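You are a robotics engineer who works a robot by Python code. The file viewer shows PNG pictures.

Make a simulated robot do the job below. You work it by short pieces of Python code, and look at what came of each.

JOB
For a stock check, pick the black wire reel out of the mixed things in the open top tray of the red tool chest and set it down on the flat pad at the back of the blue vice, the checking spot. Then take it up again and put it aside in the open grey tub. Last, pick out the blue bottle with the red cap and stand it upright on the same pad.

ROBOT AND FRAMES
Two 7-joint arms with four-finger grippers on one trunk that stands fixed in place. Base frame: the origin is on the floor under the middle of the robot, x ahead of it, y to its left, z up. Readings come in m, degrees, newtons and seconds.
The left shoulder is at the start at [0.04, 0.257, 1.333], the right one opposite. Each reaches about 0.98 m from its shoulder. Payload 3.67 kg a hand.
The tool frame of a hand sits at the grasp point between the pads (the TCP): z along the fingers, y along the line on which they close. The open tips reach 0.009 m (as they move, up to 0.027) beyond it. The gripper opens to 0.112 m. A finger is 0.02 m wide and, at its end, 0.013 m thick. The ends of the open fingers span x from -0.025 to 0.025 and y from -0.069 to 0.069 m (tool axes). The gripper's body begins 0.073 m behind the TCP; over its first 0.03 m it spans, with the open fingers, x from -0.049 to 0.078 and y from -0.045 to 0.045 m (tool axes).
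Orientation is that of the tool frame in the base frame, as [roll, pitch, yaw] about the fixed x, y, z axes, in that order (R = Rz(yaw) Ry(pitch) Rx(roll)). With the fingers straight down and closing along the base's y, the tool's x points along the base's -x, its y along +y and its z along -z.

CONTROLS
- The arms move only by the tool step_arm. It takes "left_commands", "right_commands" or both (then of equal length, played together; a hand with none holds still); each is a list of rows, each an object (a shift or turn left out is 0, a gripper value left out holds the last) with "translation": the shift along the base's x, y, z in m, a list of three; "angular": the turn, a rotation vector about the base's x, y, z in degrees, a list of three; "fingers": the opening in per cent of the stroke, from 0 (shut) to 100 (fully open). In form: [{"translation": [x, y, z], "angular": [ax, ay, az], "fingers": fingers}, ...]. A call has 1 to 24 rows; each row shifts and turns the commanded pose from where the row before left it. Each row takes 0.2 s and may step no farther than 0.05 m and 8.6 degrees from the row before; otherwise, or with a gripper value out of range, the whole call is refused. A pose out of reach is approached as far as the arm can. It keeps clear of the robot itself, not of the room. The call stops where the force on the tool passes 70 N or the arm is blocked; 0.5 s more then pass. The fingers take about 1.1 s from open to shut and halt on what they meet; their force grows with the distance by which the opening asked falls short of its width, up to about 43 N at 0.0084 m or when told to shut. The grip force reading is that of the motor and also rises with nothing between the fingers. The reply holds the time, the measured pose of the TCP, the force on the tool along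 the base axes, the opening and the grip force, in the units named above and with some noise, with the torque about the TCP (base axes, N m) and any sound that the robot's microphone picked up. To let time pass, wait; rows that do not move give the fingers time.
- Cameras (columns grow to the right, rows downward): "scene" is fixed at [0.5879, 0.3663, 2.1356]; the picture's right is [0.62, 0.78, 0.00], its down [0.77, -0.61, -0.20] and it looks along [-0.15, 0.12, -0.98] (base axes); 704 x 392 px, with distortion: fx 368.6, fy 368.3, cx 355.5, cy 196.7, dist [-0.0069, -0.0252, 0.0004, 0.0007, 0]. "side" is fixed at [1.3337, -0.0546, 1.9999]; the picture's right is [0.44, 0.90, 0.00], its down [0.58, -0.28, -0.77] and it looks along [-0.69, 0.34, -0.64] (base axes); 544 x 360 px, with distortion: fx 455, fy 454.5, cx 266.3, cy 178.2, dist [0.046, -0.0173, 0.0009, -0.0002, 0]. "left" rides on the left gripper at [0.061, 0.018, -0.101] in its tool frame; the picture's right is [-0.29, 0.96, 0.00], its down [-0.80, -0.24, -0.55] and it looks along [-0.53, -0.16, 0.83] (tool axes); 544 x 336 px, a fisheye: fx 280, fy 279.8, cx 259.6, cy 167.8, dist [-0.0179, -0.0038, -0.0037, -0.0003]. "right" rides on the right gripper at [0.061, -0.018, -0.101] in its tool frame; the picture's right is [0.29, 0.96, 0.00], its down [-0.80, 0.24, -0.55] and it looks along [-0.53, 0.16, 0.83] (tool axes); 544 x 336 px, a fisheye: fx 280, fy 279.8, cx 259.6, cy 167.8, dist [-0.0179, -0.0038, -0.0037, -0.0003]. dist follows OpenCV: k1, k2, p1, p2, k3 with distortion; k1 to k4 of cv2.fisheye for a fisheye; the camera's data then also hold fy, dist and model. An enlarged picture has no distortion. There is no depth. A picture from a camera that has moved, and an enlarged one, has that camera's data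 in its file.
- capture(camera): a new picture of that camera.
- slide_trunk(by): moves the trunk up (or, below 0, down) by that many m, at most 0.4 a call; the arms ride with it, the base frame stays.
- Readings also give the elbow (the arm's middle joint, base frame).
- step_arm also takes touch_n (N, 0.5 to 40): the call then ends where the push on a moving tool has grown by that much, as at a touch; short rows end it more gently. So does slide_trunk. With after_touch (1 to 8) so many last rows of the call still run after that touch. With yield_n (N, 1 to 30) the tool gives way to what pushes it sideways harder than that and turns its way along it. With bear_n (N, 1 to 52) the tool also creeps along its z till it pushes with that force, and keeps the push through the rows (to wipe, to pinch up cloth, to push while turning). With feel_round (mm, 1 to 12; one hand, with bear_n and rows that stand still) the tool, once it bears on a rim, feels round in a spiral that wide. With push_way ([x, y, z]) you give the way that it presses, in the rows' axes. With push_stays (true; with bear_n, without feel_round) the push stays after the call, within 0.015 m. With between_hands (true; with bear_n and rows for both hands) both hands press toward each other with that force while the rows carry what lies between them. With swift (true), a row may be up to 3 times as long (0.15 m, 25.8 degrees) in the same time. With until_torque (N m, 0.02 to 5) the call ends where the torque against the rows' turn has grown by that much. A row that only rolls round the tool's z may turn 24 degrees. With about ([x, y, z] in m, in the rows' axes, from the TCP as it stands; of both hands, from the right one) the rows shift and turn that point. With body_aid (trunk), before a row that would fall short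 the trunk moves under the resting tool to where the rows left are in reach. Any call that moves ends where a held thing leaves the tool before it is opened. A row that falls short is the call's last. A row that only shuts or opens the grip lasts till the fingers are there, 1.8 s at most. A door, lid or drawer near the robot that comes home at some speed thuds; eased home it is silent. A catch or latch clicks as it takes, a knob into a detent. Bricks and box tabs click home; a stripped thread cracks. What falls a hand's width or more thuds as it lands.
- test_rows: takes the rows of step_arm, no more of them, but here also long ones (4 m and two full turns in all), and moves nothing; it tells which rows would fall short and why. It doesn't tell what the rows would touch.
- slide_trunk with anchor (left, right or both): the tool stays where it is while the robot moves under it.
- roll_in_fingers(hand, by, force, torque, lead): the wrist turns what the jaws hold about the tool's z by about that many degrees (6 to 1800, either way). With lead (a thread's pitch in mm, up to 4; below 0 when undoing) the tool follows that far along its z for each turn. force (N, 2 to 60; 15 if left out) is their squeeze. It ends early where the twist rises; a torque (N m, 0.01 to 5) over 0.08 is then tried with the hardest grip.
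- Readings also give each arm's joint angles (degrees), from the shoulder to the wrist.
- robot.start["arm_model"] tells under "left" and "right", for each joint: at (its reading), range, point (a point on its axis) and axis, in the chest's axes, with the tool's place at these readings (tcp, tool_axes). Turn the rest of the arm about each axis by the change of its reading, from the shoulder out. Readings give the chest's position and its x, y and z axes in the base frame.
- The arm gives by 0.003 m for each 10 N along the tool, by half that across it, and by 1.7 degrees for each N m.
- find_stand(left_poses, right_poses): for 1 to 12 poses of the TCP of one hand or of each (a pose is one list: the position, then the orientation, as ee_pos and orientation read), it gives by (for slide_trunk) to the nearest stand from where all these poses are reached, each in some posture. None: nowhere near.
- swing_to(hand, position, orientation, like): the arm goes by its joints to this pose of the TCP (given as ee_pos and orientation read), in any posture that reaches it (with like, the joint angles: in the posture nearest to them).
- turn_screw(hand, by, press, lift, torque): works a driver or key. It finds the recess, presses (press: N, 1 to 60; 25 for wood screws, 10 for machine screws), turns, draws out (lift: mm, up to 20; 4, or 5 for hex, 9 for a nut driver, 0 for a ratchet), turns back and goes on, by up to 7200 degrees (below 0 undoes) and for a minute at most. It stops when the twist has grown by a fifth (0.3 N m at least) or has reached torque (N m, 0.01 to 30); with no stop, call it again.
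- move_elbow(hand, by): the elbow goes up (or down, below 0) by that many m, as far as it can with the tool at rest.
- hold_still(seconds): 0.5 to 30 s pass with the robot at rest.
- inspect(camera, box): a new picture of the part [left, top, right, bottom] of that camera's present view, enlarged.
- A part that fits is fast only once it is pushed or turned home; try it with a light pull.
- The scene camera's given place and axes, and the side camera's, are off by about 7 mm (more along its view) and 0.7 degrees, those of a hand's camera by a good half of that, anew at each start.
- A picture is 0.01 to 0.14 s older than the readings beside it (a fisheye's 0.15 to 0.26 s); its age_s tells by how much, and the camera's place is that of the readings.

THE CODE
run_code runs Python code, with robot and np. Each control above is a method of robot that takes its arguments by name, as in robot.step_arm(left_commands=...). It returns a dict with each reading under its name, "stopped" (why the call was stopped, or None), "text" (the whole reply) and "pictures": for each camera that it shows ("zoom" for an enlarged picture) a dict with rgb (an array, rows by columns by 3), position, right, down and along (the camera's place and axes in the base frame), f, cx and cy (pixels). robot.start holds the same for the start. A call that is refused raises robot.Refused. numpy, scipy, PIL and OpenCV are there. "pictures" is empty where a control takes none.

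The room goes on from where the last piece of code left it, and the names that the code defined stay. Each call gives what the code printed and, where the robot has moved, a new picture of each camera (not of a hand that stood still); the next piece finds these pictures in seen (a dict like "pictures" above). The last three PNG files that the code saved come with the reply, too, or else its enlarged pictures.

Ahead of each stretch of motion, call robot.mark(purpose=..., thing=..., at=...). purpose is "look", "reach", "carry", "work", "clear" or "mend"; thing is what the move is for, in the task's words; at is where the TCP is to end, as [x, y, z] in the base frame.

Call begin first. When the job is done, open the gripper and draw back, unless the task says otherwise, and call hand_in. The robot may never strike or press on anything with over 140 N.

Request:
begin()

```text
The code runs in /workdir/runs/start0.
time_s: 0.0
left_ee_pos: [0.3874, 0.441, 1.3685]
left_orientation: [-180.0, 0.0, -180.0]
left_contact_force: [-0.3, -0.6, 0.0]
left_ft_torque: [0.02, -0.04, 0.02]
left_finger_gap: 0.1118
left_finger_force: 0.0
left_joint angles: [20.2, 123.0, 1.1, 113.7, 128.0, -97.0, 20.5]
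left_elbow: [0.0033, 0.5511, 1.5237]
right_ee_pos: [0.4269, 0.0513, 1.4145]
right_orientation: [179.9, 0.0, -180.0]
right_contact_force: [0.4, 0.3, -1.0]
right_ft_torque: [-0.04, 0.0, -0.01]
right_finger_gap: 0.112
right_finger_force: 0.1
right_joint angles: [126.4, 16.7, -87.6, 90.6, 125.5, -101.3, 78.3]
right_elbow: [0.3192, -0.3257, 1.5416]
trunk travel left (down, up): [-0.453, 0.061]
chest position: [0.0044, 0.0018, 1.332]
chest axes: [[1.0, 0.0004, -0.0034], [-0.0004, 1.0, -0.0019], [0.0034, 0.0019, 1.0]]
at 0 s; pictures: scene, right, left, side
```

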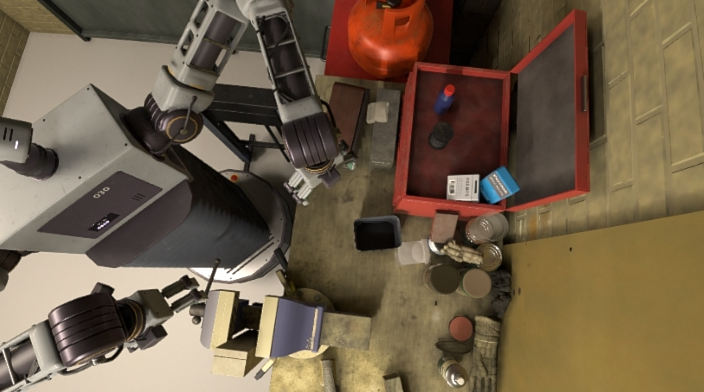

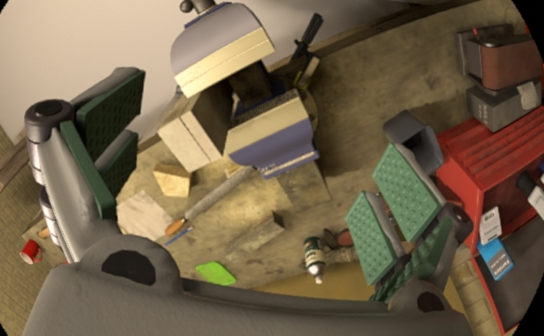

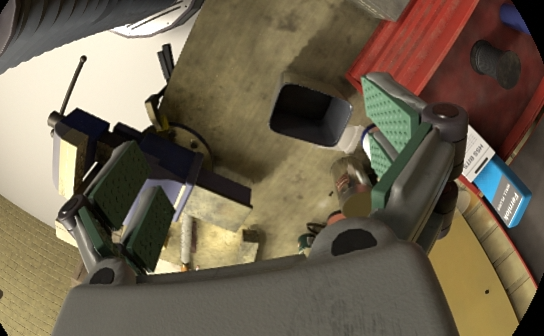

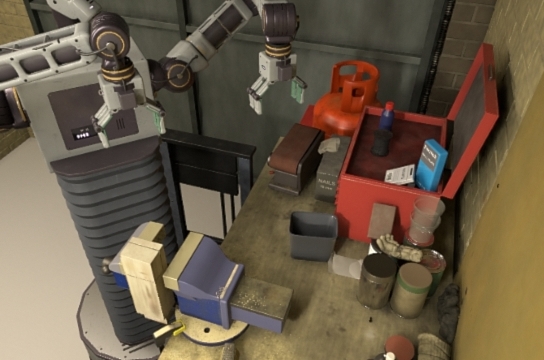

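```python
import cv2, json
from PIL import Image
print(robot.start.keys())
for k,p in robot.start['pictures'].items():
    print(k,{a:(b if a!='rgb' else b.shape) for a,b in p.items()})
print(robot.start['arm_model'])
Z={}
def zoom(name,cam,box):
    r=robot.inspect(camera=cam,box=box)
    p=r['pictures']['zoom']; Z[name]=p
    Image.fromarray(p['rgb']).save(name+'.png')
    print(name,{a:(b if a!='rgb' else b.shape) for a,b in p.items()})
    return p
zoom('sc_tray','scene',[400,60,530,220])
zoom('si_tray','side',[340,85,460,205])
zoom('si_vice','side',[160,215,320,345])
```

```text
dict_keys(['stopped', 'text', 'time_s', 'left_ee_pos', 'left_orientation', 'left_contact_force', 'left_ft_torque', 'left_finger_gap', 'left_finger_force', 'left_joint angles', 'left_elbow', 'right_ee_pos', 'right_orientation', 'right_contact_force', 'right_ft_torque', 'right_finger_gap', 'right_finger_force', 'right_joint angles', 'right_elbow', 'trunk travel left (down, up)', 'chest position', 'chest axes', 'pictures', 'arm_model'])
scene {'position': array([0.5879, 0.3663, 2.1356]), 'right': array([0.6205, 0.7842, 0.    ]), 'down': array([ 0.7691, -0.6086, -0.1952]), 'along': array([-0.153 ,  0.1211, -0.9808]), 'f': 368.6, 'cx': 355.5, 'cy': 196.7, 'fy': 368.3, 'dist': array([-0.0069, -0.0252,  0.0004,  0.0007,  0.    ]), 'model': 'radial', 'age_s': 0.047, 'rgb': (392, 704, 3)}
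right {'position': array([0.3649, 0.032 , 1.5155]), 'right': array([-2.888e-01,  9.574e-01,  7.000e-04]), 'down': array([0.7968, 0.24  , 0.5546]), 'along': array([ 0.5307,  0.1607, -0.8321]), 'f': 280.0, 'cx': 259.6, 'cy': 167.8, 'fy': 279.8, 'dist': array([-0.0179, -0.0038, -0.0037, -0.0003]), 'model': 'fisheye', 'age_s': 0.194, 'rgb': (336, 544, 3)}
left {'position': array([0.327 , 0.4586, 1.47  ]), 'right': array([ 0.2862,  0.9582, -0.0031]), 'down': array([ 0.7975, -0.2364,  0.5551]), 'along': array([ 0.5311, -0.1613, -0.8318]), 'f': 280.0, 'cx': 259.6, 'cy': 167.8, 'fy': 279.8, 'dist': array([-0.0179, -0.0038, -0.0037, -0.0003]), 'model': 'fisheye', 'age_s': 0.181, 'rgb': (336, 544, 3)}
side {'position': array([ 1.3337, -0.0546,  1.9999]), 'right': array([0.4427, 0.8967, 0.    ]), 'down': array([ 0.5759, -0.2843, -0.7665]), 'along': array([-0.6873,  0.3394, -0.6423]), 'f': 455.0, 'cx': 266.3, 'cy': 178.2, 'fy': 454.5, 'dist': array([ 0.046 , -0.0173,  0.0009, -0.0002,  0.    ]), 'model': 'radial', 'age_s': 0.042, 'rgb': (360, 544, 3)}
{'left': {'at': [20.16, 122.97, 1.07, 113.67, 128.04, -96.96, 20.52], 'range': [[-66.0, 170.0], [-23.0, 147.0], [-147.0, 147.0], [2.0, 144.0], [-164.0, 164.0], [-115.0, 115.0], [-172.0, 172.0]], 'point': [[0.0355, 0.1785, 0.0014], [0.0355, 0.254, 0.0015], [0.0155, 0.3424, 0.0555], [-0.0009, 0.5482, 0.1932], [0.1244, 0.5286, 0.2292], [0.377, 0.4345, 0.2635], [0.3773, 0.4346, 0.2085]], 'axis': [[0.0, -1.0, -0.0019], [0.9376, -0.0007, 0.3477], [0.1893, -0.838, -0.5119], [0.3093, 0.5456, -0.7789], [-0.9295, 0.3464, -0.1264], [-0.3487, -0.9372, -0.0038], [-0.0062, -0.0018, 1.0]], 'slides': [False, False, False, False, False, False, False], 'tcp': [0.3783, 0.4349, 0.042], 'tool_axes': [[-1.0, -0.002, -0.0062], [-0.002, 1.0, 0.0018], [0.0062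, 0.0018, -1.0]]}, 'right': {'at': [126.45, 16.69, -87.58, 90.59, 125.51, -101.33, 78.3], 'range': [[-66.0, 170.0], [-23.0, 147.0], [-147.0, 147.0], [2.0, 144.0], [-164.0, 164.0], [-115.0, 115.0], [-172.0, 172.0]], 'point': [[0.0355, -0.1836, 0.0007], [0.0355, -0.2591, 0.0006], [0.1165, -0.2895, 0.0608], [0.3122, -0.3295, 0.208], [0.3624, -0.2158, 0.2522], [0.4159, 0.0449, 0.3069], [0.4162, 0.0451, 0.2519]], 'axis': [[0.0, -1.0, -0.0019], [0.5968, 0.0015, -0.8024], [0.7685, -0.2883, 0.5711], [-0.606, -0.042, 0.7943], [0.1971, 0.9595, 0.2011], [0.9793, -0.2022, 0.0052], [0.006, 0.0036, -1.0]], 'slides': [False, False, False, False, False, False, False], 'tcp': [0.4172, 0.0457, 0.0854], 'tool_axes': [[-1.0, -0.0006, -0.0061], [-0.0006, 1.0, 0.0035], [0.006, 0.0036, -1.0]]}}
sc_tray {'position': array([0.5879, 0.3663, 2.1356]), 'right': array([0.6205, 0.7842, 0.    ]), 'down': array([ 0.7691, -0.6086, -0.1952]), 'along': array([-0.153 ,  0.1211, -0.9808]), 'f': 894.1, 'cx': 85.3, 'cy': 333.7, 'age_s': 0.047, 'rgb': (390, 704, 3)}
si_tray {'position': array([ 1.3337, -0.0546,  1.9999]), 'right': array([0.4427, 0.8967, 0.    ]), 'down': array([ 0.5759, -0.2843, -0.7665]), 'along': array([-0.6873,  0.3394, -0.6423]), 'f': 1360.7, 'cx': -125.6, 'cy': 278.2, 'age_s': 0.042, 'rgb': (358, 544, 3)}
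si_vice {'position': array([ 1.3337, -0.0546,  1.9999]), 'right': array([0.4427, 0.8967, 0.    ]), 'down': array([ 0.5759, -0.2843, -0.7665]), 'along': array([-0.6873,  0.3394, -0.6423]), 'f': 1263.5, 'cx': 344.6, 'cy': -102.1, 'age_s': 0.042, 'rgb': (358, 544, 3)}
at 0 s; pictures: sc_tray.png, si_tray.png, si_vice.png
```

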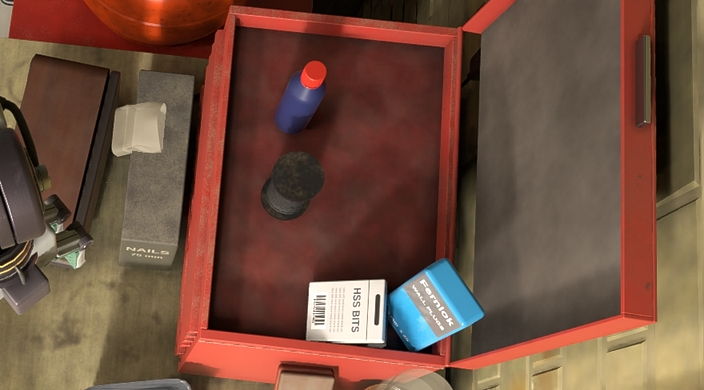

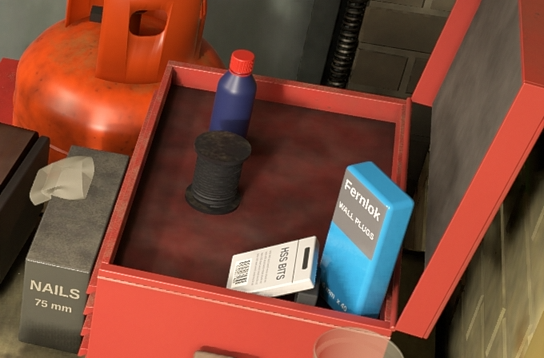

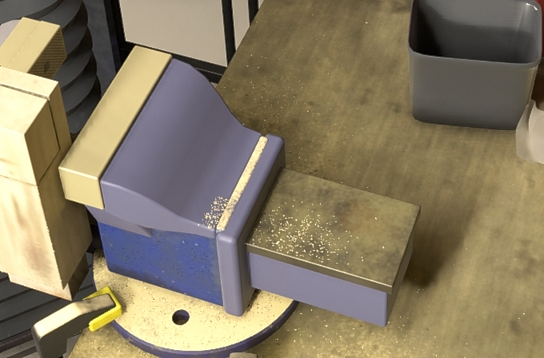

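```python
zoom('sc_rb','scene',[410,78,480,156])
zoom('si_rb','side',[360,97,420,162])
zoom('sc_vice','scene',[290,290,400,370])
```

```text
sc_rb {'position': array([0.5879, 0.3663, 2.1356]), 'right': array([0.6205, 0.7842, 0.    ]), 'down': array([ 0.7691, -0.6086, -0.1952]), 'along': array([-0.153 ,  0.1211, -0.9808]), 'f': 1836.7, 'cx': -94.7, 'cy': 593.5, 'age_s': 0.047, 'rgb': (390, 704, 3)}
si_rb {'position': array([ 1.3337, -0.0546,  1.9999]), 'right': array([0.4427, 0.8967, 0.    ]), 'down': array([ 0.5759, -0.2843, -0.7665]), 'along': array([-0.6873,  0.3394, -0.6423]), 'f': 2512.8, 'cx': -408.5, 'cy': 447.7, 'age_s': 0.042, 'rgb': (358, 544, 3)}
sc_vice {'position': array([0.5879, 0.3663, 2.1356]), 'right': array([0.6205, 0.7842, 0.    ]), 'down': array([ 0.7691, -0.6086, -0.1952]), 'along': array([-0.153 ,  0.1211, -0.9808]), 'f': 1785.3, 'cx': 403.3, 'cy': -452.3, 'age_s': 0.047, 'rgb': (390, 704, 3)}
at 0 s; pictures: sc_rb.png, si_rb.png, sc_vice.png
```

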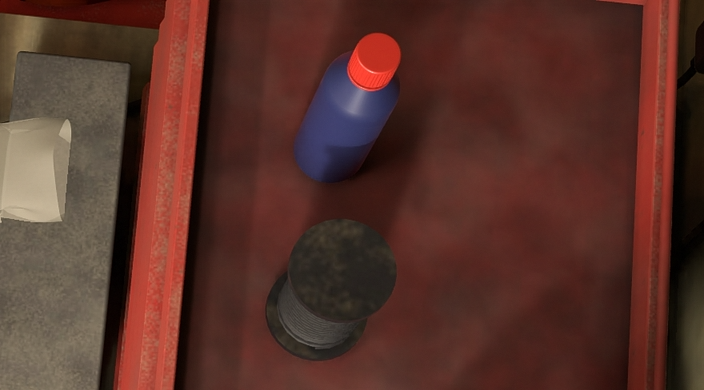

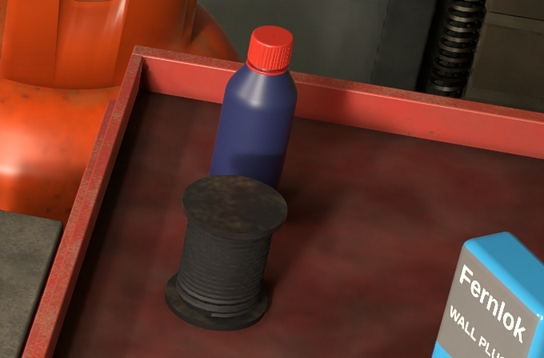

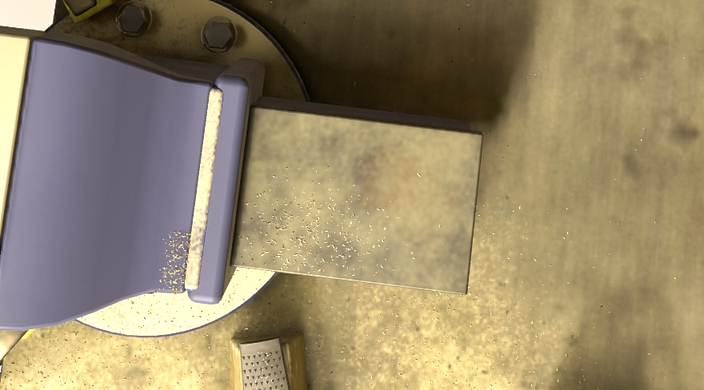

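```python
zoom('sc_tub','scene',[340,200,440,275])
zoom('si_tub','side',[275,200,370,280])
zoom('l_rb','left',[440,0,544,110])
```

```text
sc_tub {'position': array([0.5879, 0.3663, 2.1356]), 'right': array([0.6205, 0.7842, 0.    ]), 'down': array([ 0.7691, -0.6086, -0.1952]), 'along': array([-0.153 ,  0.1211, -0.9808]), 'f': 1917.4, 'cx': 172.5, 'cy': -17.2, 'age_s': 0.047, 'rgb': (390, 704, 3)}
si_tub {'position': array([ 1.3337, -0.0546,  1.9999]), 'right': array([0.4427, 0.8967, 0.    ]), 'down': array([ 0.5759, -0.2843, -0.7665]), 'along': array([-0.6873,  0.3394, -0.6423]), 'f': 2041.8, 'cx': 20.2, 'cy': -97.8, 'age_s': 0.042, 'rgb': (358, 544, 3)}
l_rb {'position': array([0.327 , 0.4586, 1.47  ]), 'right': array([ 0.2862,  0.9582, -0.0031]), 'down': array([ 0.7975, -0.2364,  0.5551]), 'along': array([ 0.5311, -0.1613, -0.8318]), 'f': 286.9, 'cx': -71.5, 'cy': 615.1, 'age_s': 0.181, 'rgb': (544, 544, 3)}
at 0 s; pictures: sc_tub.png, si_tub.png, l_rb.png
```

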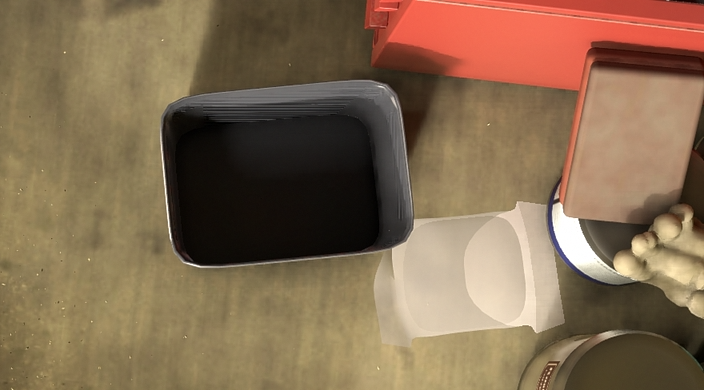

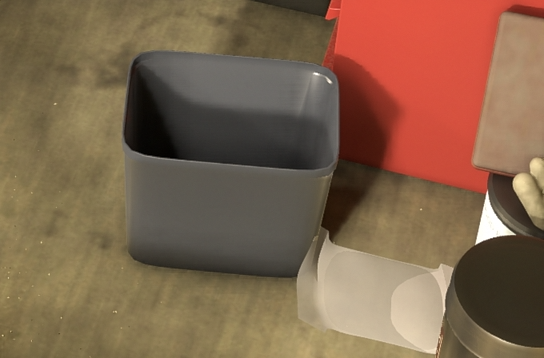

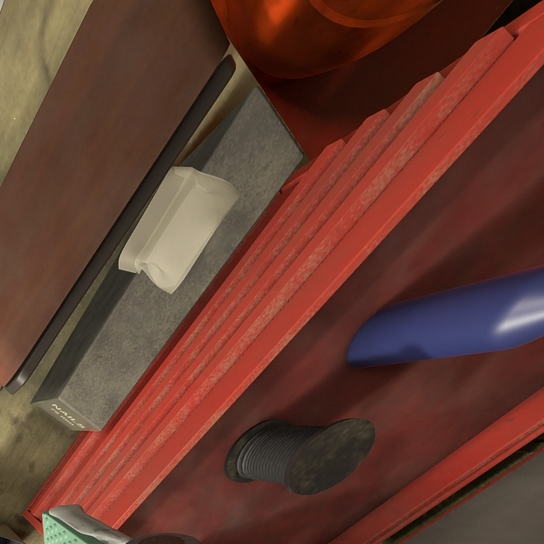

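```python
np.set_printoptions(precision=4,suppress=True,linewidth=150)
def ray(p,uv):
    u,v=uv
    x=(u-p['cx'])/p['f']; y=(v-p['cy'])/p.get('fy',p['f'])
    if 'dist' in p:
        K=np.array([[p['f'],0,p['cx']],[0,p['fy'],p['cy']],[0,0,1.]])
        pt=np.array([[[u,v]]],float)
        if p['model']=='fisheye': x,y=cv2.fisheye.undistortPoints(pt,K,np.array(p['dist'],float))[0,0]
        else: x,y=cv2.undistortPoints(pt,K,np.array(p['dist'],float))[0,0]
    d=x*np.array(p['right'])+y*np.array(p['down'])+np.array(p['along'])
    return np.array(p['position']),d/np.linalg.norm(d)
def proj(p,X):
    X=np.atleast_2d(np.array(X,float))-p['position']
    c=np.stack([X@p['right'],X@p['down'],X@p['along']],1)
    if 'dist' in p:
        K=np.array([[p['f'],0,p['cx']],[0,p['fy'],p['cy']],[0,0,1.]])
        if p['model']=='fisheye': return cv2.fisheye.projectPoints(c[None],np.zeros(3),np.zeros(3),K,np.array(p['dist'],float))[0][0]
        return cv2.projectPoints(c,np.zeros(3),np.zeros(3),K,np.array(p['dist'],float))[0][:,0]
    return np.stack([c[:,0]/c[:,2]*p['f']+p['cx'],c[:,1]/c[:,2]*p['f']+p['cy']],1)
def tri(*obs):
    A=np.zeros((3,3));b=np.zeros(3);rs=[]
    for n,uv in obs:
        o,d=ray(Z[n] if isinstance(n,str) else n,uv);rs.append((o,d))
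        M=np.eye(3)-np.outer(d,d);A+=M;b+=M@o
    X=np.linalg.solve(A,b)
    return X,[round(float(np.linalg.norm(np.cross(X-o,d))),4) for o,d in rs]
def onz(n,uv,z):
    o,d=ray(Z[n] if isinstance(n,str) else n,uv);return o+d*(z-o[2])/d[2]
print('reel top',tri(('sc_rb',(342,270)),('si_rb',(235,205))))
print('reel top 3',tri(('sc_rb',(342,270)),('si_rb',(235,205)),('l_rb',(332,456))))
print('reel bot',tri(('sc_rb',(316.5,311)),('si_rb',(217.5,298))))
print('cap top',tri(('sc_rb',(378.5,53.5)),('si_rb',(272,36))))
print('tray corner far left',tri(('sc_tray',(232,7)),('si_tray',(168,62))))
print('tray corner near left',tri(('sc_tray',(198,338)),('si_tray',(99,275))))
print('tray corner near right',tri(('sc_tray',(449,364)),('si_tray',(391,335))))
print('tray corner far right',tri(('sc_tray',(461,28)),('si_tray',(411,99))))
for n,a,b in [('pad1',(482,133),(420,206)),('pad2',(467,293),(390,286)),('pad3',(232,265),(247,243)),('pad4',(253,107),(284,168))]:
    print(n,tri(('sc_vice',a),('si_vice',b)))
for n,a,b in [('t1',(168,103),(135,55)),('t2',(392,86),(333,70)),('t3',(408,240),(330,170)),('t4',(180,262),(129,152))]:
    print(n,tri(('sc_tub',a),('si_tub',b)))
print('chest foot',tri(('sc_tub',(373,66)),('si_tub',(325,155))))
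```

```text
reel top (array([0.4506, 0.7778, 1.2034]), [0.0033, 0.0033])
reel top 3 (array([0.4472, 0.7806, 1.1958]), [0.0023, 0.0061, 0.0042])
reel bot (array([0.4507, 0.7785, 1.1389]), [0.0033, 0.0033])
cap top (array([0.3803, 0.8476, 1.2557]), [0.0029, 0.0029])
tray corner far left (array([0.2331, 0.8739, 1.1618]), [0.0021, 0.0021])
tray corner near left (array([0.5187, 0.5868, 1.1534]), [0.0038, 0.0038])
tray corner near right (array([0.7126, 0.7832, 1.1542]), [0.0, 0.0])
tray corner far right (array([0.4241, 1.0702, 1.1633]), [0.003, 0.003])
pad1 (array([0.7231, 0.322 , 1.0291]), [0.0025, 0.0025])
pad2 (array([0.7866, 0.2583, 1.03  ]), [0.0014, 0.0014])
pad3 (array([0.69  , 0.1618, 1.0308]), [0.0031, 0.0031])
pad4 (array([0.6275, 0.2257, 1.0303]), [0.0037, 0.0037])
t1 (array([0.4696, 0.4581, 1.0244]), [0.0012, 0.0012])
t2 (array([0.544 , 0.5678, 1.0278]), [0.0028, 0.0028])
t3 (array([0.6182, 0.5181, 1.0253]), [0.0024, 0.0024])
t4 (array([0.5473, 0.4084, 1.0263]), [0.0035, 0.0035])
chest foot (array([0.5221, 0.5876, 0.9138]), [0.0035, 0.0035])
at 0 s; pictures: none, as the robot has not moved
```

```python
from scipy.spatial.transform import Rotation as Rot
from scipy.interpolate import BSpline
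last=robot.start
cmd={'p':np.array(robot.start['left_ee_pos'],float),'R':Rot.from_euler('xyz',[180,0,180],degrees=True),'f':100.}
def Rdown(yaw): return Rot.from_euler('z',yaw,degrees=True)*Rot.from_euler('xyz',[180,0,180],degrees=True)
def plan(ctrl,R=None,f=None,vmax=0.04,n=None,deg=2):
    P=np.array([cmd['p']]+[np.array(c,float) for c in ctrl])
    k=min(deg,len(P)-1)
    t=np.r_[[0]*k,np.linspace(0,1,len(P)-k+1),[1]*k]
    C=BSpline(t,P,k)(np.linspace(0,1,600))
    s=np.r_[0,np.cumsum(np.linalg.norm(np.diff(C,axis=0),axis=1))];L=s[-1]
    rv=np.zeros(3) if R is None else (R*cmd['R'].inv()).as_rotvec(degrees=True)
    def prof(n):
        i=np.arange(n)+0.5; r=min(3.0,n/2)
        w=np.minimum(1,np.minimum(i,n-i)/r); return w/w.sum()
    if n is None:
        n=2
        while prof(n).max()*L>vmax or prof(n).max()*np.linalg.norm(rv)>8: n+=1
    w=prof(n);u=np.r_[0,np.cumsum(w)]
    Q=np.stack([np.interp(u*L,s,C[:,j]) for j in range(3)],1)
    rows=[]
    for i in range(n):
        r={'translation':(Q[i+1]-Q[i]).tolist(),'angular':(rv*w[i]).tolist()}
        if f is not None: r['fingers']=float(np.clip(cmd['f']+(f-cmd['f'])*min(1,(i+1)/min(n,4)),0,100))
        rows.append(r)
    return rows,Q
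def show(r):
    for k in ['stopped','time_s','left_ee_pos','left_orientation','left_contact_force','left_ft_torque','left_finger_gap','left_finger_force','left_joint angles','left_elbow']:
        print(k,r.get(k))
def run(rows,**kw):
    global last
    r=robot.step_arm(left_commands=rows,**kw);last=r
    for x in rows:
        cmd['p']=cmd['p']+np.array(x.get('translation',[0,0,0]))
        cmd['R']=Rot.from_rotvec(x.get('angular',[0,0,0]),degrees=True)*cmd['R']
        cmd['f']=x.get('fingers',cmd['f'])
    if r['stopped']: cmd['p']=np.array(r['left_ee_pos'],float)
    print(r['text']);return r
S=robot.start['pictures']
print('gas top',tri((S['scene'],(397,2)),(S['side'],(352,75))))
print('box top',tri(('sc_tray',(463,288)),('si_tray',(383,182))))
print('vice jaw',tri((S['scene'],(272,297)),(S['side'],(196,233))),tri((S['scene'],(262,357)),(S['side'],(171,277))))
rows,Q=plan([[0.44,0.73,1.3685],[0.449,0.779,1.295]],R=Rdown(-34),f=85)
print(Q)
print(robot.test_rows(left_commands=rows)['text'])
o=Rdown(-34).as_euler('xyz',degrees=True).tolist()
print(robot.find_stand(left_poses=[[0.449,0.779,1.19]+o,[0.707,0.242,1.09]+o,[0.545,0.488,0.975]+o,[0.38,0.848,1.21]+o,[0.38,0.848,1.32]+o,[0.707,0.242,1.25]+o])['text'])
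pts=[[0.449,0.779,1.295],[0.449,0.779,1.19],[0.449,0.779,1.28],[0.707,0.242,1.2],[0.707,0.242,1.09],[0.707,0.242,1.15],[0.545,0.488,1.15],[0.545,0.488,0.975],[0.545,0.488,1.25],[0.38,0.848,1.33],[0.38,0.848,1.21],[0.38,0.848,1.33],[0.707,0.242,1.2]]
pp=np.array([cmd['p']]+pts)
tr=[{'translation':d.tolist()} for d in np.diff(pp,axis=0)];tr[0]['angular']=[0,0,-34]
print(robot.test_rows(left_commands=tr)['text'])
```

```text
gas top (array([0.0536, 0.9439, 1.1828]), [0.0012, 0.0012])
box top (array([0.6492, 0.7904, 1.2843]), [0.0002, 0.0002])
vice jaw (array([0.505 , 0.1465, 1.1133]), [0.0005, 0.0005]) (array([0.6137, 0.0411, 1.1154]), [0.0047, 0.0047])
[[0.3874 0.441  1.3685]
 [0.3885 0.4469 1.3685]
 [0.3917 0.4646 1.3684]
 [0.3971 0.4942 1.3678]
 [0.4035 0.5296 1.3665]
 [0.41   0.565  1.3643]
 [0.4164 0.6003 1.3611]
 [0.4228 0.6355 1.3565]
 [0.4292 0.6703 1.3501]
 [0.4354 0.7047 1.341 ]
 [0.4414 0.7377 1.3281]
 [0.446  0.7628 1.3124]
 [0.4484 0.7755 1.2998]
 [0.449  0.779  1.295 ]]
every row is in reach
by: 0.0
left hand would fall short: row 4, 5, 6, 13 (row 4: joint 1, 2 at its end (1 is at the shoulder); short by 0.022 m and 0.0 degrees; another posture of the arm reaches the last pose; with body_aid the robot looks for a place from which the rows are in reach)
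at 0 s; pictures: scene, side
```

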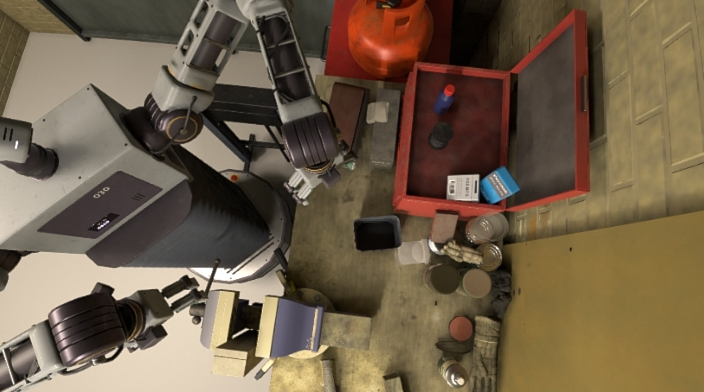

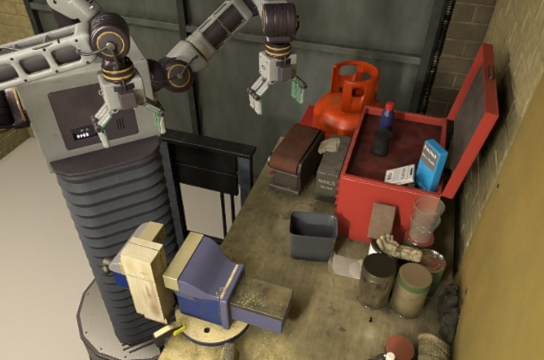

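```python
from scipy.optimize import least_squares
M=robot.start['arm_model']['left']
cp=np.array(robot.start['chest position']);cA=np.array(robot.start['chest axes']).T
rng=np.array(M['range'])
def fk(q,dz=0):
    R=np.eye(3);t=np.zeros(3);pts=[]
    for i in range(7):
        p=np.array(M['point'][i]);a=np.array(M['axis'][i]);a=a/np.linalg.norm(a)
        pts.append(R@p+t)
        Ri=Rot.from_rotvec(a*np.radians(q[i]-M['at'][i])).as_matrix()
        t=t+R@(p-Ri@p);R=R@Ri
    tcp=R@np.array(M['tcp'])+t
    o=cp+[0,0,dz]
    return cA@tcp+o, cA@R@np.array(M['tool_axes']).T, np.array(pts)@cA.T+o
def ik(p,R,q0,w=0.002,dz=0):
    q0=np.array(q0,float)
    def f(q):
        t,Rm,_=fk(q,dz)
        return np.r_[(t-p)*10,(Rot.from_matrix(Rm)*R.inv()).as_rotvec()*3,np.radians(q-q0)*w]
    s=least_squares(f,np.clip(q0,rng[:,0]+.1,rng[:,1]-.1),bounds=(rng[:,0],rng[:,1]))
    return s.x,np.linalg.norm(s.fun[:6])
q0=np.array(M['at']);print(fk(q0)[0])
for like in ([100,60,-80,50,120,-95,20],[130,65,-90,50,120,-95,20],[60,75,-40,50,100,-95,20],[100,60,80,50,120,-95,20],[60,75,40,50,100,-95,20],[30,70,0,50,90,-95,20]):
    q,e=ik(np.array([0.449,0.779,1.33]),Rdown(-34),like)
    print(like,'->',q.round(1),round(e,4),'elbow',fk(q)[2][3])
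    dev=[fk(q0+(q-q0)*s) for s in np.linspace(0,1,7)]
    print('   path',[d[0].round(2).tolist() for d in dev],'tilt',[int(np.degrees(np.arccos(-d[1][2,2]))) for d in dev])
    for p in ([0.449,0.779,1.19],[0.55,0.55,1.27],[0.707,0.242,1.2],[0.707,0.242,1.09],[0.545,0.488,1.15],[0.545,0.488,0.975],[0.38,0.848,1.33]):
        q,e=ik(np.array(p),Rdown(-34),q);print('     ',p,q.round(0),round(e,4),fk(q)[2][3].round(2))
```

```text
[0.3827 0.4369 1.3719]
[100, 60, -80, 50, 120, -95, 20] -> [ 121.4   77.1  -94.6   53.9   79.5 -115.   -59.9] 0.0 elbow [0.1348 0.5913 1.388 ]
code6:28: RuntimeWarning: invalid value encountered in arccos
  print('   path',[d[0].round(2).tolist() for d in dev],'tilt',[int(np.degrees(np.arccos(-d[1][2,2]))) for d in dev])
Traceback (most recent call last):
  File "code6", line 28, in <module>
    print('   path',[d[0].round(2).tolist() for d in dev],'tilt',[int(np.degrees(np.arccos(-d[1][2,2]))) for d in dev])
                                                                  ~~~^^^^^^^^^^^^^^^^^^^^^^^^^^^^^^^^^^^
ValueError: cannot convert float NaN to integer
at 0 s; pictures: none, as the robot has not moved
```

```python
def tilt(Rm): return int(np.degrees(np.arccos(np.clip(-Rm[2,2],-1,1))))
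rs=np.random.default_rng(0)
def allsol(p,R,dz=0,N=120):
    out=[]
    for i in range(N):
        q,e=ik(np.array(p),R,rs.uniform(rng[:,0],rng[:,1]),dz=dz)
        if e<2e-3 and not any(np.abs(q-o).max()<14 for o in out): out.append(q)
    return sorted(out,key=lambda q:(q[5]>0,q[0]))
for p in ([0.449,0.779,1.30],[0.707,0.242,1.1]):
    print(p)
    for q in allsol(p,Rdown(-34)):
        if q[5]<0: print('  ',q.round(0),fk(q)[2][3].round(2))
```

```text
[0.449, 0.779, 1.3]
   [ -56.  100.   78.   57.   83. -111.  -58.] [0.12 0.6  1.38]
   [ -34.  103.   48.   57.   92. -107.  -58.] [0.11 0.59 1.4 ]
   [ -25.  105.   33.   57.   98. -104.  -58.] [0.11 0.59 1.42]
   [-24. 141. -32.  57. 164. -80. -79.] [0.17 0.49 1.56]
   [-16. 112.  13.  57. 110. -98. -60.] [0.11 0.58 1.46]
   [-15. 125. -11.  57. 134. -88. -66.] [0.12 0.55 1.52]
   [  97.   22.   67.   57.  -85. -110. -114.] [0.35 0.42 1.39]
   [ 100.   79.  -71.   57.   75. -115.  -59.] [0.13 0.6  1.36]
   [ 112.   19.   86.   57. -109.  -98. -112.] [0.34 0.4  1.45]
   [ 134.   79. -115.   57.   87. -110.  -58.] [0.12 0.6  1.39]
   [ 140.   26.  124.   57. -160.  -81.  -95.] [0.25 0.43 1.56]
   [ 146.   77. -131.   57.   91. -107.  -58.] [0.11 0.59 1.4 ]
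[0.707, 0.242, 1.1]
   [  58.  -18.   25.   65.  -34. -115.  -49.] [0.34 0.16 1.18]
   [  62.   21.  -37.   65.   45. -111.  -12.] [0.35 0.37 1.2 ]
   [  71.   29.  -57.   65.   64. -103.   -6.] [0.35 0.4  1.24]
   [ 85.  34. -83.  65.  84. -92.  -2.] [0.35 0.42 1.31]
   [ 103.   31. -115.   65.  108.  -78.   -4.] [0.35 0.41 1.39]
   [ 111.   27. -130.   65.  121.  -72.   -7.] [0.35 0.39 1.43]
at 0 s; pictures: none, as the robot has not moved
```

```python
for tgt in ([0.449,0.779,1.30],[0.449,0.76,1.32]):
  for like in ([110,79,-85,57,78,-113,-58],[134,79,-115,57,87,-110,-58],[150,76,-135,57,93,-106,-58]):
    q,e=ik(np.array(tgt),Rdown(-34),like)
    print(tgt,'->',q.round(1),round(e,4),'elbow',fk(q)[2][3])
    dev=[fk(q0+(q-q0)*s) for s in np.linspace(0,1,11)]
    print('   path',[d[0].round(2).tolist() for d in dev],'tilt',[tilt(d[1]) for d in dev])
    print('   elbow',[d[2][3].round(2).tolist() for d in dev[::2]])
q=np.array([134,79,-115,57,87,-110,-58.])
for p in ([0.449,0.779,1.19],[0.449,0.779,1.27],[0.55,0.55,1.27],[0.707,0.242,1.2],[0.707,0.242,1.09],[0.545,0.488,1.15],[0.545,0.488,0.975],[0.545,0.488,1.25],[0.45,0.7,1.32],[0.38,0.848,1.32],[0.38,0.848,1.21]):
    q,e=ik(np.array(p),Rdown(-34),q);print('     ',p,q.round(0),round(e,4),fk(q)[2][3].round(2))
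```

```text
[0.449, 0.779, 1.3] -> [ 110.5   79.8  -84.5   57.3   78.6 -113.4  -58.7] 0.0 elbow [0.1267 0.5961 1.3687]
   path [[0.38, 0.44, 1.37], [0.39, 0.5, 1.38], [0.39, 0.56, 1.38], [0.39, 0.61, 1.37], [0.39, 0.66, 1.35], [0.39, 0.69, 1.33], [0.4, 0.72, 1.3], [0.42, 0.73, 1.29], [0.43, 0.75, 1.28], [0.44, 0.76, 1.28], [0.45, 0.78, 1.3]] tilt [0, 5, 8, 11, 12, 13, 12, 10, 8, 4, 0]
   elbow [[0.0, 0.55, 1.52], [-0.02, 0.58, 1.46], [-0.01, 0.6, 1.4], [0.03, 0.61, 1.36], [0.08, 0.61, 1.35], [0.13, 0.6, 1.37]]
[0.449, 0.779, 1.3] -> [ 134.    79.  -115.1   57.3   86.5 -109.6  -58.1] 0.0 elbow [0.1181 0.5954 1.3896]
   path [[0.38, 0.44, 1.37], [0.38, 0.51, 1.38], [0.38, 0.57, 1.37], [0.38, 0.62, 1.34], [0.38, 0.65, 1.32], [0.4, 0.68, 1.29], [0.41, 0.7, 1.26], [0.43, 0.71, 1.25], [0.45, 0.73, 1.25], [0.45, 0.75, 1.27], [0.45, 0.78, 1.3]] tilt [0, 5, 10, 13, 16, 17, 16, 14, 10, 5, 0]
   elbow [[0.0, 0.55, 1.52], [-0.03, 0.58, 1.45], [-0.02, 0.6, 1.38], [0.03, 0.61, 1.34], [0.08, 0.61, 1.35], [0.12, 0.6, 1.39]]
[0.449, 0.779, 1.3] -> [ 148.8   76.8 -135.9   57.3   93.1 -106.2  -58.1] 0.0 elbow [0.1125 0.593  1.4082]
   path [[0.38, 0.44, 1.37], [0.38, 0.51, 1.37], [0.38, 0.57, 1.35], [0.38, 0.61, 1.32], [0.39, 0.64, 1.29], [0.41, 0.66, 1.26], [0.43, 0.67, 1.24], [0.45, 0.69, 1.23], [0.46, 0.71, 1.23], [0.47, 0.74, 1.26], [0.45, 0.78, 1.3]] tilt [0, 6, 12, 16, 19, 21, 20, 17, 13, 6, 0]
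   elbow [[0.0, 0.55, 1.52], [-0.03, 0.58, 1.44], [-0.01, 0.6, 1.37], [0.04, 0.61, 1.34], [0.09, 0.6, 1.35], [0.11, 0.59, 1.41]]
[0.449, 0.76, 1.32] -> [ 119.3   79.9  -92.8   60.4   81.  -115.   -55.6] 0.0 elbow [0.1221 0.5963 1.3772]
   path [[0.38, 0.44, 1.37], [0.38, 0.5, 1.38], [0.38, 0.56, 1.38], [0.38, 0.61, 1.36], [0.38, 0.65, 1.34], [0.39, 0.68, 1.32], [0.4, 0.7, 1.3], [0.42, 0.72, 1.29], [0.43, 0.73, 1.29], [0.44, 0.74, 1.3], [0.45, 0.76, 1.32]] tilt [0, 5, 8, 11, 13, 13, 13, 11, 8, 4, 0]
   elbow [[0.0, 0.55, 1.52], [-0.02, 0.58, 1.46], [-0.01, 0.6, 1.39], [0.03, 0.61, 1.35], [0.08, 0.61, 1.35], [0.12, 0.6, 1.38]]
[0.449, 0.76, 1.32] -> [ 135.9   79.2 -114.1   60.4   86.3 -112.3  -55.3] 0.0 elbow [0.1155 0.5956 1.392 ]
   path [[0.38, 0.44, 1.37], [0.38, 0.5, 1.38], [0.38, 0.56, 1.37], [0.38, 0.61, 1.35], [0.38, 0.65, 1.32], [0.39, 0.67, 1.3], [0.41, 0.69, 1.28], [0.43, 0.7, 1.27], [0.44, 0.72, 1.27], [0.45, 0.73, 1.29], [0.45, 0.76, 1.32]] tilt [0, 5, 10, 13, 15, 16, 16, 14, 10, 5, 0]
   elbow [[0.0, 0.55, 1.52], [-0.03, 0.58, 1.45], [-0.02, 0.6, 1.38], [0.03, 0.61, 1.35], [0.08, 0.61, 1.35], [0.12, 0.6, 1.39]]
[0.449, 0.76, 1.32] -> [ 151.1   77.  -135.1   60.4   92.6 -108.9  -55.2] 0.0 elbow [0.1088 0.5932 1.4108]
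   path [[0.38, 0.44, 1.37], [0.38, 0.51, 1.37], [0.37, 0.56, 1.36], [0.38, 0.61, 1.33], [0.39, 0.64, 1.3], [0.41, 0.65, 1.27], [0.43, 0.66, 1.25], [0.45, 0.68, 1.24], [0.46, 0.69, 1.25], [0.46, 0.72, 1.28], [0.45, 0.76, 1.32]] tilt [0, 6, 11, 16, 19, 20, 19, 17, 12, 6, 0]
   elbow [[0.0, 0.55, 1.52], [-0.03, 0.58, 1.44], [-0.01, 0.6, 1.37], [0.04, 0.61, 1.34], [0.09, 0.6, 1.36], [0.11, 0.59, 1.41]]
      [0.449, 0.779, 1.19] [ 128.   86. -120.   65.   89.  -98.  -55.] 0.0 [0.09 0.6  1.35]
      [0.449, 0.779, 1.27] [ 133.   81. -117.   60.   87. -107.  -57.] 0.0 [0.11 0.6  1.38]
      [0.55, 0.55, 1.27] [ 128.   71. -116.   82.  100. -101.  -25.] 0.0 [0.16 0.58 1.41]
      [0.707, 0.242, 1.2] [ 109.   31. -110.   63.  109.  -88.   -5.] 0.0 [0.34 0.41 1.42]
      [0.707, 0.242, 1.09] [ 101.   32. -113.   65.  106.  -79.   -4.] 0.0 [0.35 0.41 1.38]
      [0.545, 0.488, 1.15] [ 112.   75. -111.   95.   96.  -90.  -15.] 0.0 [0.16 0.59 1.37]
      [0.545, 0.488, 0.975] [  98.   71. -118.   91.   92.  -69.  -15.] 0.0 [0.18 0.58 1.34]
      [0.545, 0.488, 1.25] [ 119.   72. -106.   91.   99. -101.  -16.] 0.0 [0.16 0.58 1.39]
      [0.45, 0.7, 1.32] [ 132.   83. -107.   74.   87. -115.  -45.] 0.0 [0.1  0.6  1.37]
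      [0.38, 0.848, 1.32] [ 135.   81. -108.   47.   76. -114.  -72.] 0.0 [0.11 0.6  1.39]
      [0.38, 0.848, 1.21] [ 130.   90. -114.   57.   81. -104.  -67.] 0.0 [0.07 0.61 1.34]
at 0 s; pictures: none, as the robot has not moved
```

```python
tgt=np.array([0.449,0.779,1.305])
q,e=ik(tgt,Rdown(-34),[118,80,-94,57,80,-112,-58]);print(q,e)
robot.mark(purpose="reach",thing="black wire reel",at=[0.449,0.779,1.193])
r=robot.swing_to(hand="left",position=tgt.tolist(),orientation=Rdown(-34).as_euler('xyz',degrees=True).tolist(),like=q.round(1).tolist())
print(r['text']);last=r
cmd['p']=tgt.copy();cmd['R']=Rdown(-34)
```

```text
[ 118.2198   79.3871  -93.762    56.8036   80.6699 -112.7791  -58.6667] 5.496184659104454e-08
time_s: 7.3
left_ee_pos: [0.4495, 0.7784, 1.3039]
left_orientation: [-179.8, -0.1, 145.9]
left_contact_force: [-0.3, 0.2, -0.1]
left_ft_torque: [0.0, 0.01, 0.03]
left_finger_gap: 0.1118
left_finger_force: 0.1
left_joint angles: [114.8, 80.4, -88.3, 58.8, 79.3, -114.3, -58.0]
left_elbow: [0.124, 0.598, 1.3718]
right_ee_pos: [0.4271, 0.0511, 1.4142]
right_orientation: [-180.0, -0.1, -180.0]
right_contact_force: [0.2, 0.5, -0.6]
right_ft_torque: [0.0, 0.0, 0.01]
right_finger_gap: 0.112
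right_finger_force: 0.1
right_joint angles: [126.5, 16.9, -87.6, 90.8, 125.6, -101.3, 78.3]
right_elbow: [0.3186, -0.3293, 1.5398]
trunk travel left (down, up): [-0.453, 0.061]
chest position: [0.0051, 0.0032, 1.3316]
chest axes: [[1.0, 0.0, -0.0038], [0.0, 1.0, -0.0028], [0.0038, 0.0028, 1.0]]
at 7 s; pictures: scene, left, side
```

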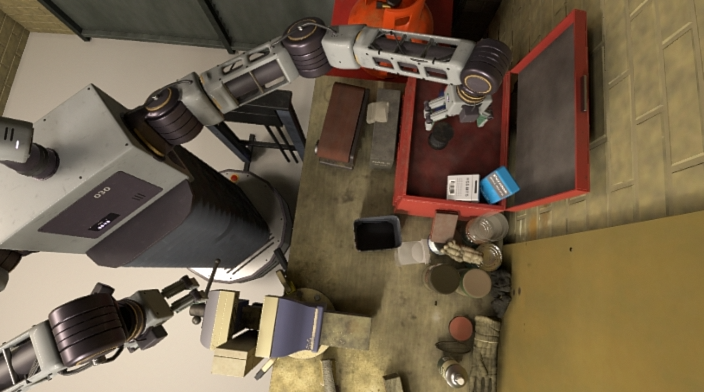

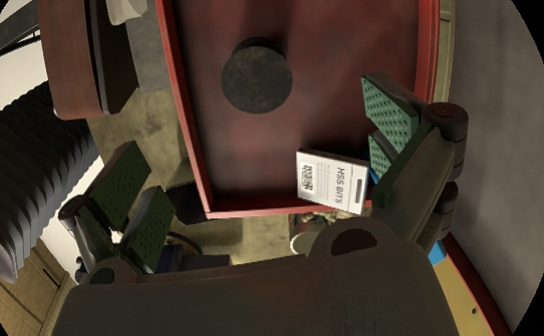

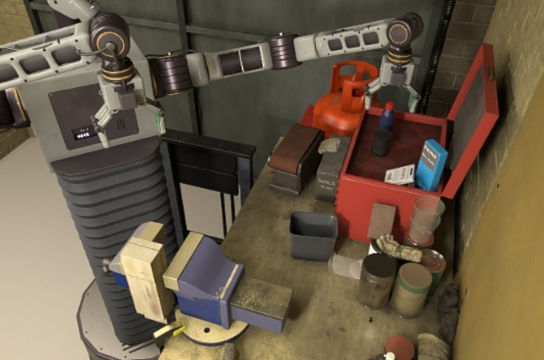

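```python
Z['l1']=seen['left']
zoom('l1_reel','left',[205,20,310,125])
zoom('si1_h','side',[350,70,440,160])
zoom('sc1_h','scene',[412,78,502,153])
```

```text
l1_reel {'position': array([0.4086, 0.8274, 1.4065]), 'right': array([ 0.7749,  0.6321, -0.0038]), 'down': array([ 0.5277, -0.6436,  0.5544]), 'along': array([ 0.348 , -0.4316, -0.8323]), 'f': 1228.9, 'cx': 282.3, 'cy': 733.3, 'age_s': 0.192, 'rgb': (544, 544, 3)}
si1_h {'position': array([ 1.3337, -0.0546,  1.9999]), 'right': array([0.4427, 0.8967, 0.    ]), 'down': array([ 0.5759, -0.2843, -0.7665]), 'along': array([-0.6873,  0.3394, -0.6423]), 'f': 1817.2, 'cx': -239.5, 'cy': 431.0, 'age_s': 0.053, 'rgb': (358, 544, 3)}
sc1_h {'position': array([0.5879, 0.3663, 2.1356]), 'right': array([0.6205, 0.7842, 0.    ]), 'down': array([ 0.7691, -0.6086, -0.1952]), 'along': array([-0.153 ,  0.1211, -0.9808]), 'f': 1906.4, 'cx': -174.0, 'cy': 616.5, 'age_s': 0.024, 'rgb': (390, 704, 3)}
at 7 s; pictures: l1_reel.png, si1_h.png, sc1_h.png
```

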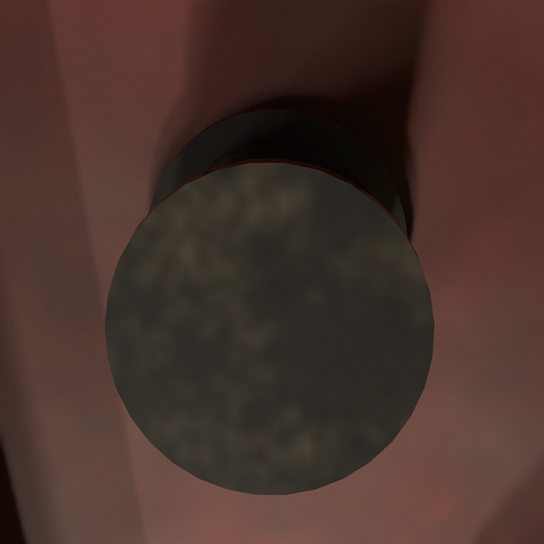

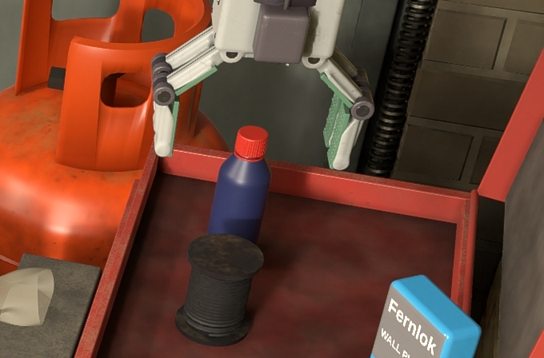

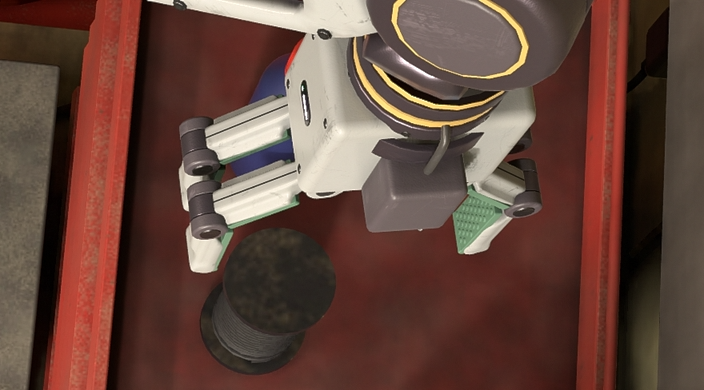

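```python
def circ(n,uvs,z):
    P=np.array([onz(n,uv,z)[:2] for uv in uvs])
    A=np.c_[2*P,np.ones(len(P))];s=np.linalg.lstsq(A,(P**2).sum(1),rcond=None)[0]
    r=np.sqrt(s[2]+s[0]**2+s[1]**2);return s[:2],round(2*r,4),round(np.std(np.linalg.norm(P-s[:2],axis=1)),5)
e1=[(105,325),(434,325),(270,160),(270,495),(150,213),(408,238),(148,438),(388,444)]
for z in (1.19,1.195,1.2,1.205):
    print(z,'hand',circ('l1_reel',e1,z),'scene',circ('sc_rb',[(288,270),(396,270),(342,219),(342,321)],z),'side',circ('si_rb',[(182,202),(288,209),(235,175),(235,235)],z))
print(tri(('l1_reel',(270,332)),('si_rb',(235,205))),tri(('l1_reel',(270,332)),('sc_rb',(342,270))),tri(('l1_reel',(270,332)),('l_rb',(331,458))))
T=np.array(last['left_ee_pos']);Rm=Rot.from_euler('xyz',last['left_orientation'],degrees=True)
tips=np.array([[x,y,0.009] for x in(-.025,-.005,.005,.025) for y in(-.056,.056)]+[[0,0,0]])
W=T+Rm.apply(tips)
def overlay(n,pts,sc=2,out=None,col=(255,0,255)):
    p=Z[n];im=cv2.resize(np.ascontiguousarray(p['rgb']),None,fx=sc,fy=sc,interpolation=cv2.INTER_CUBIC)
    for u,v in proj(p,pts): cv2.circle(im,(int(round((u+.5)*sc-.5)),int(round((v+.5)*sc-.5))),2,col,-1)
    Image.fromarray(im).save(out or n+'_o.png')
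for n in('l1','si1_h','sc1_h'): overlay(n,W)
```

```text
1.19 hand (array([0.4453, 0.7777]), np.float64(0.0573), np.float64(9e-05)) scene (array([0.447 , 0.7808]), np.float64(0.0587), np.float64(1e-05)) side (array([0.436 , 0.7957]), np.float64(0.0601), np.float64(0.00047))
1.195 hand (array([0.4445, 0.7788]), np.float64(0.056), np.float64(9e-05)) scene (array([0.4477, 0.7786]), np.float64(0.0584), np.float64(1e-05)) side (array([0.4415, 0.7905]), np.float64(0.0598), np.float64(0.00046))
1.2 hand (array([0.4436, 0.78  ]), np.float64(0.0546), np.float64(8e-05)) scene (array([0.4485, 0.7764]), np.float64(0.0581), np.float64(1e-05)) side (array([0.4471, 0.7852]), np.float64(0.0594), np.float64(0.00046))
1.205 hand (array([0.4428, 0.7811]), np.float64(0.0533), np.float64(8e-05)) scene (array([0.4492, 0.7742]), np.float64(0.0578), np.float64(1e-05)) side (array([0.4526, 0.78  ]), np.float64(0.059), np.float64(0.00046))
(array([0.445 , 0.7832, 1.1998]), [0.0031, 0.0031]) (array([0.4458, 0.7796, 1.1909]), [0.0016, 0.0016]) (array([0.446 , 0.7787, 1.1918]), [0.0019, 0.0019])
at 7 s; pictures: l1_o.png, si1_h_o.png, sc1_h_o.png
```

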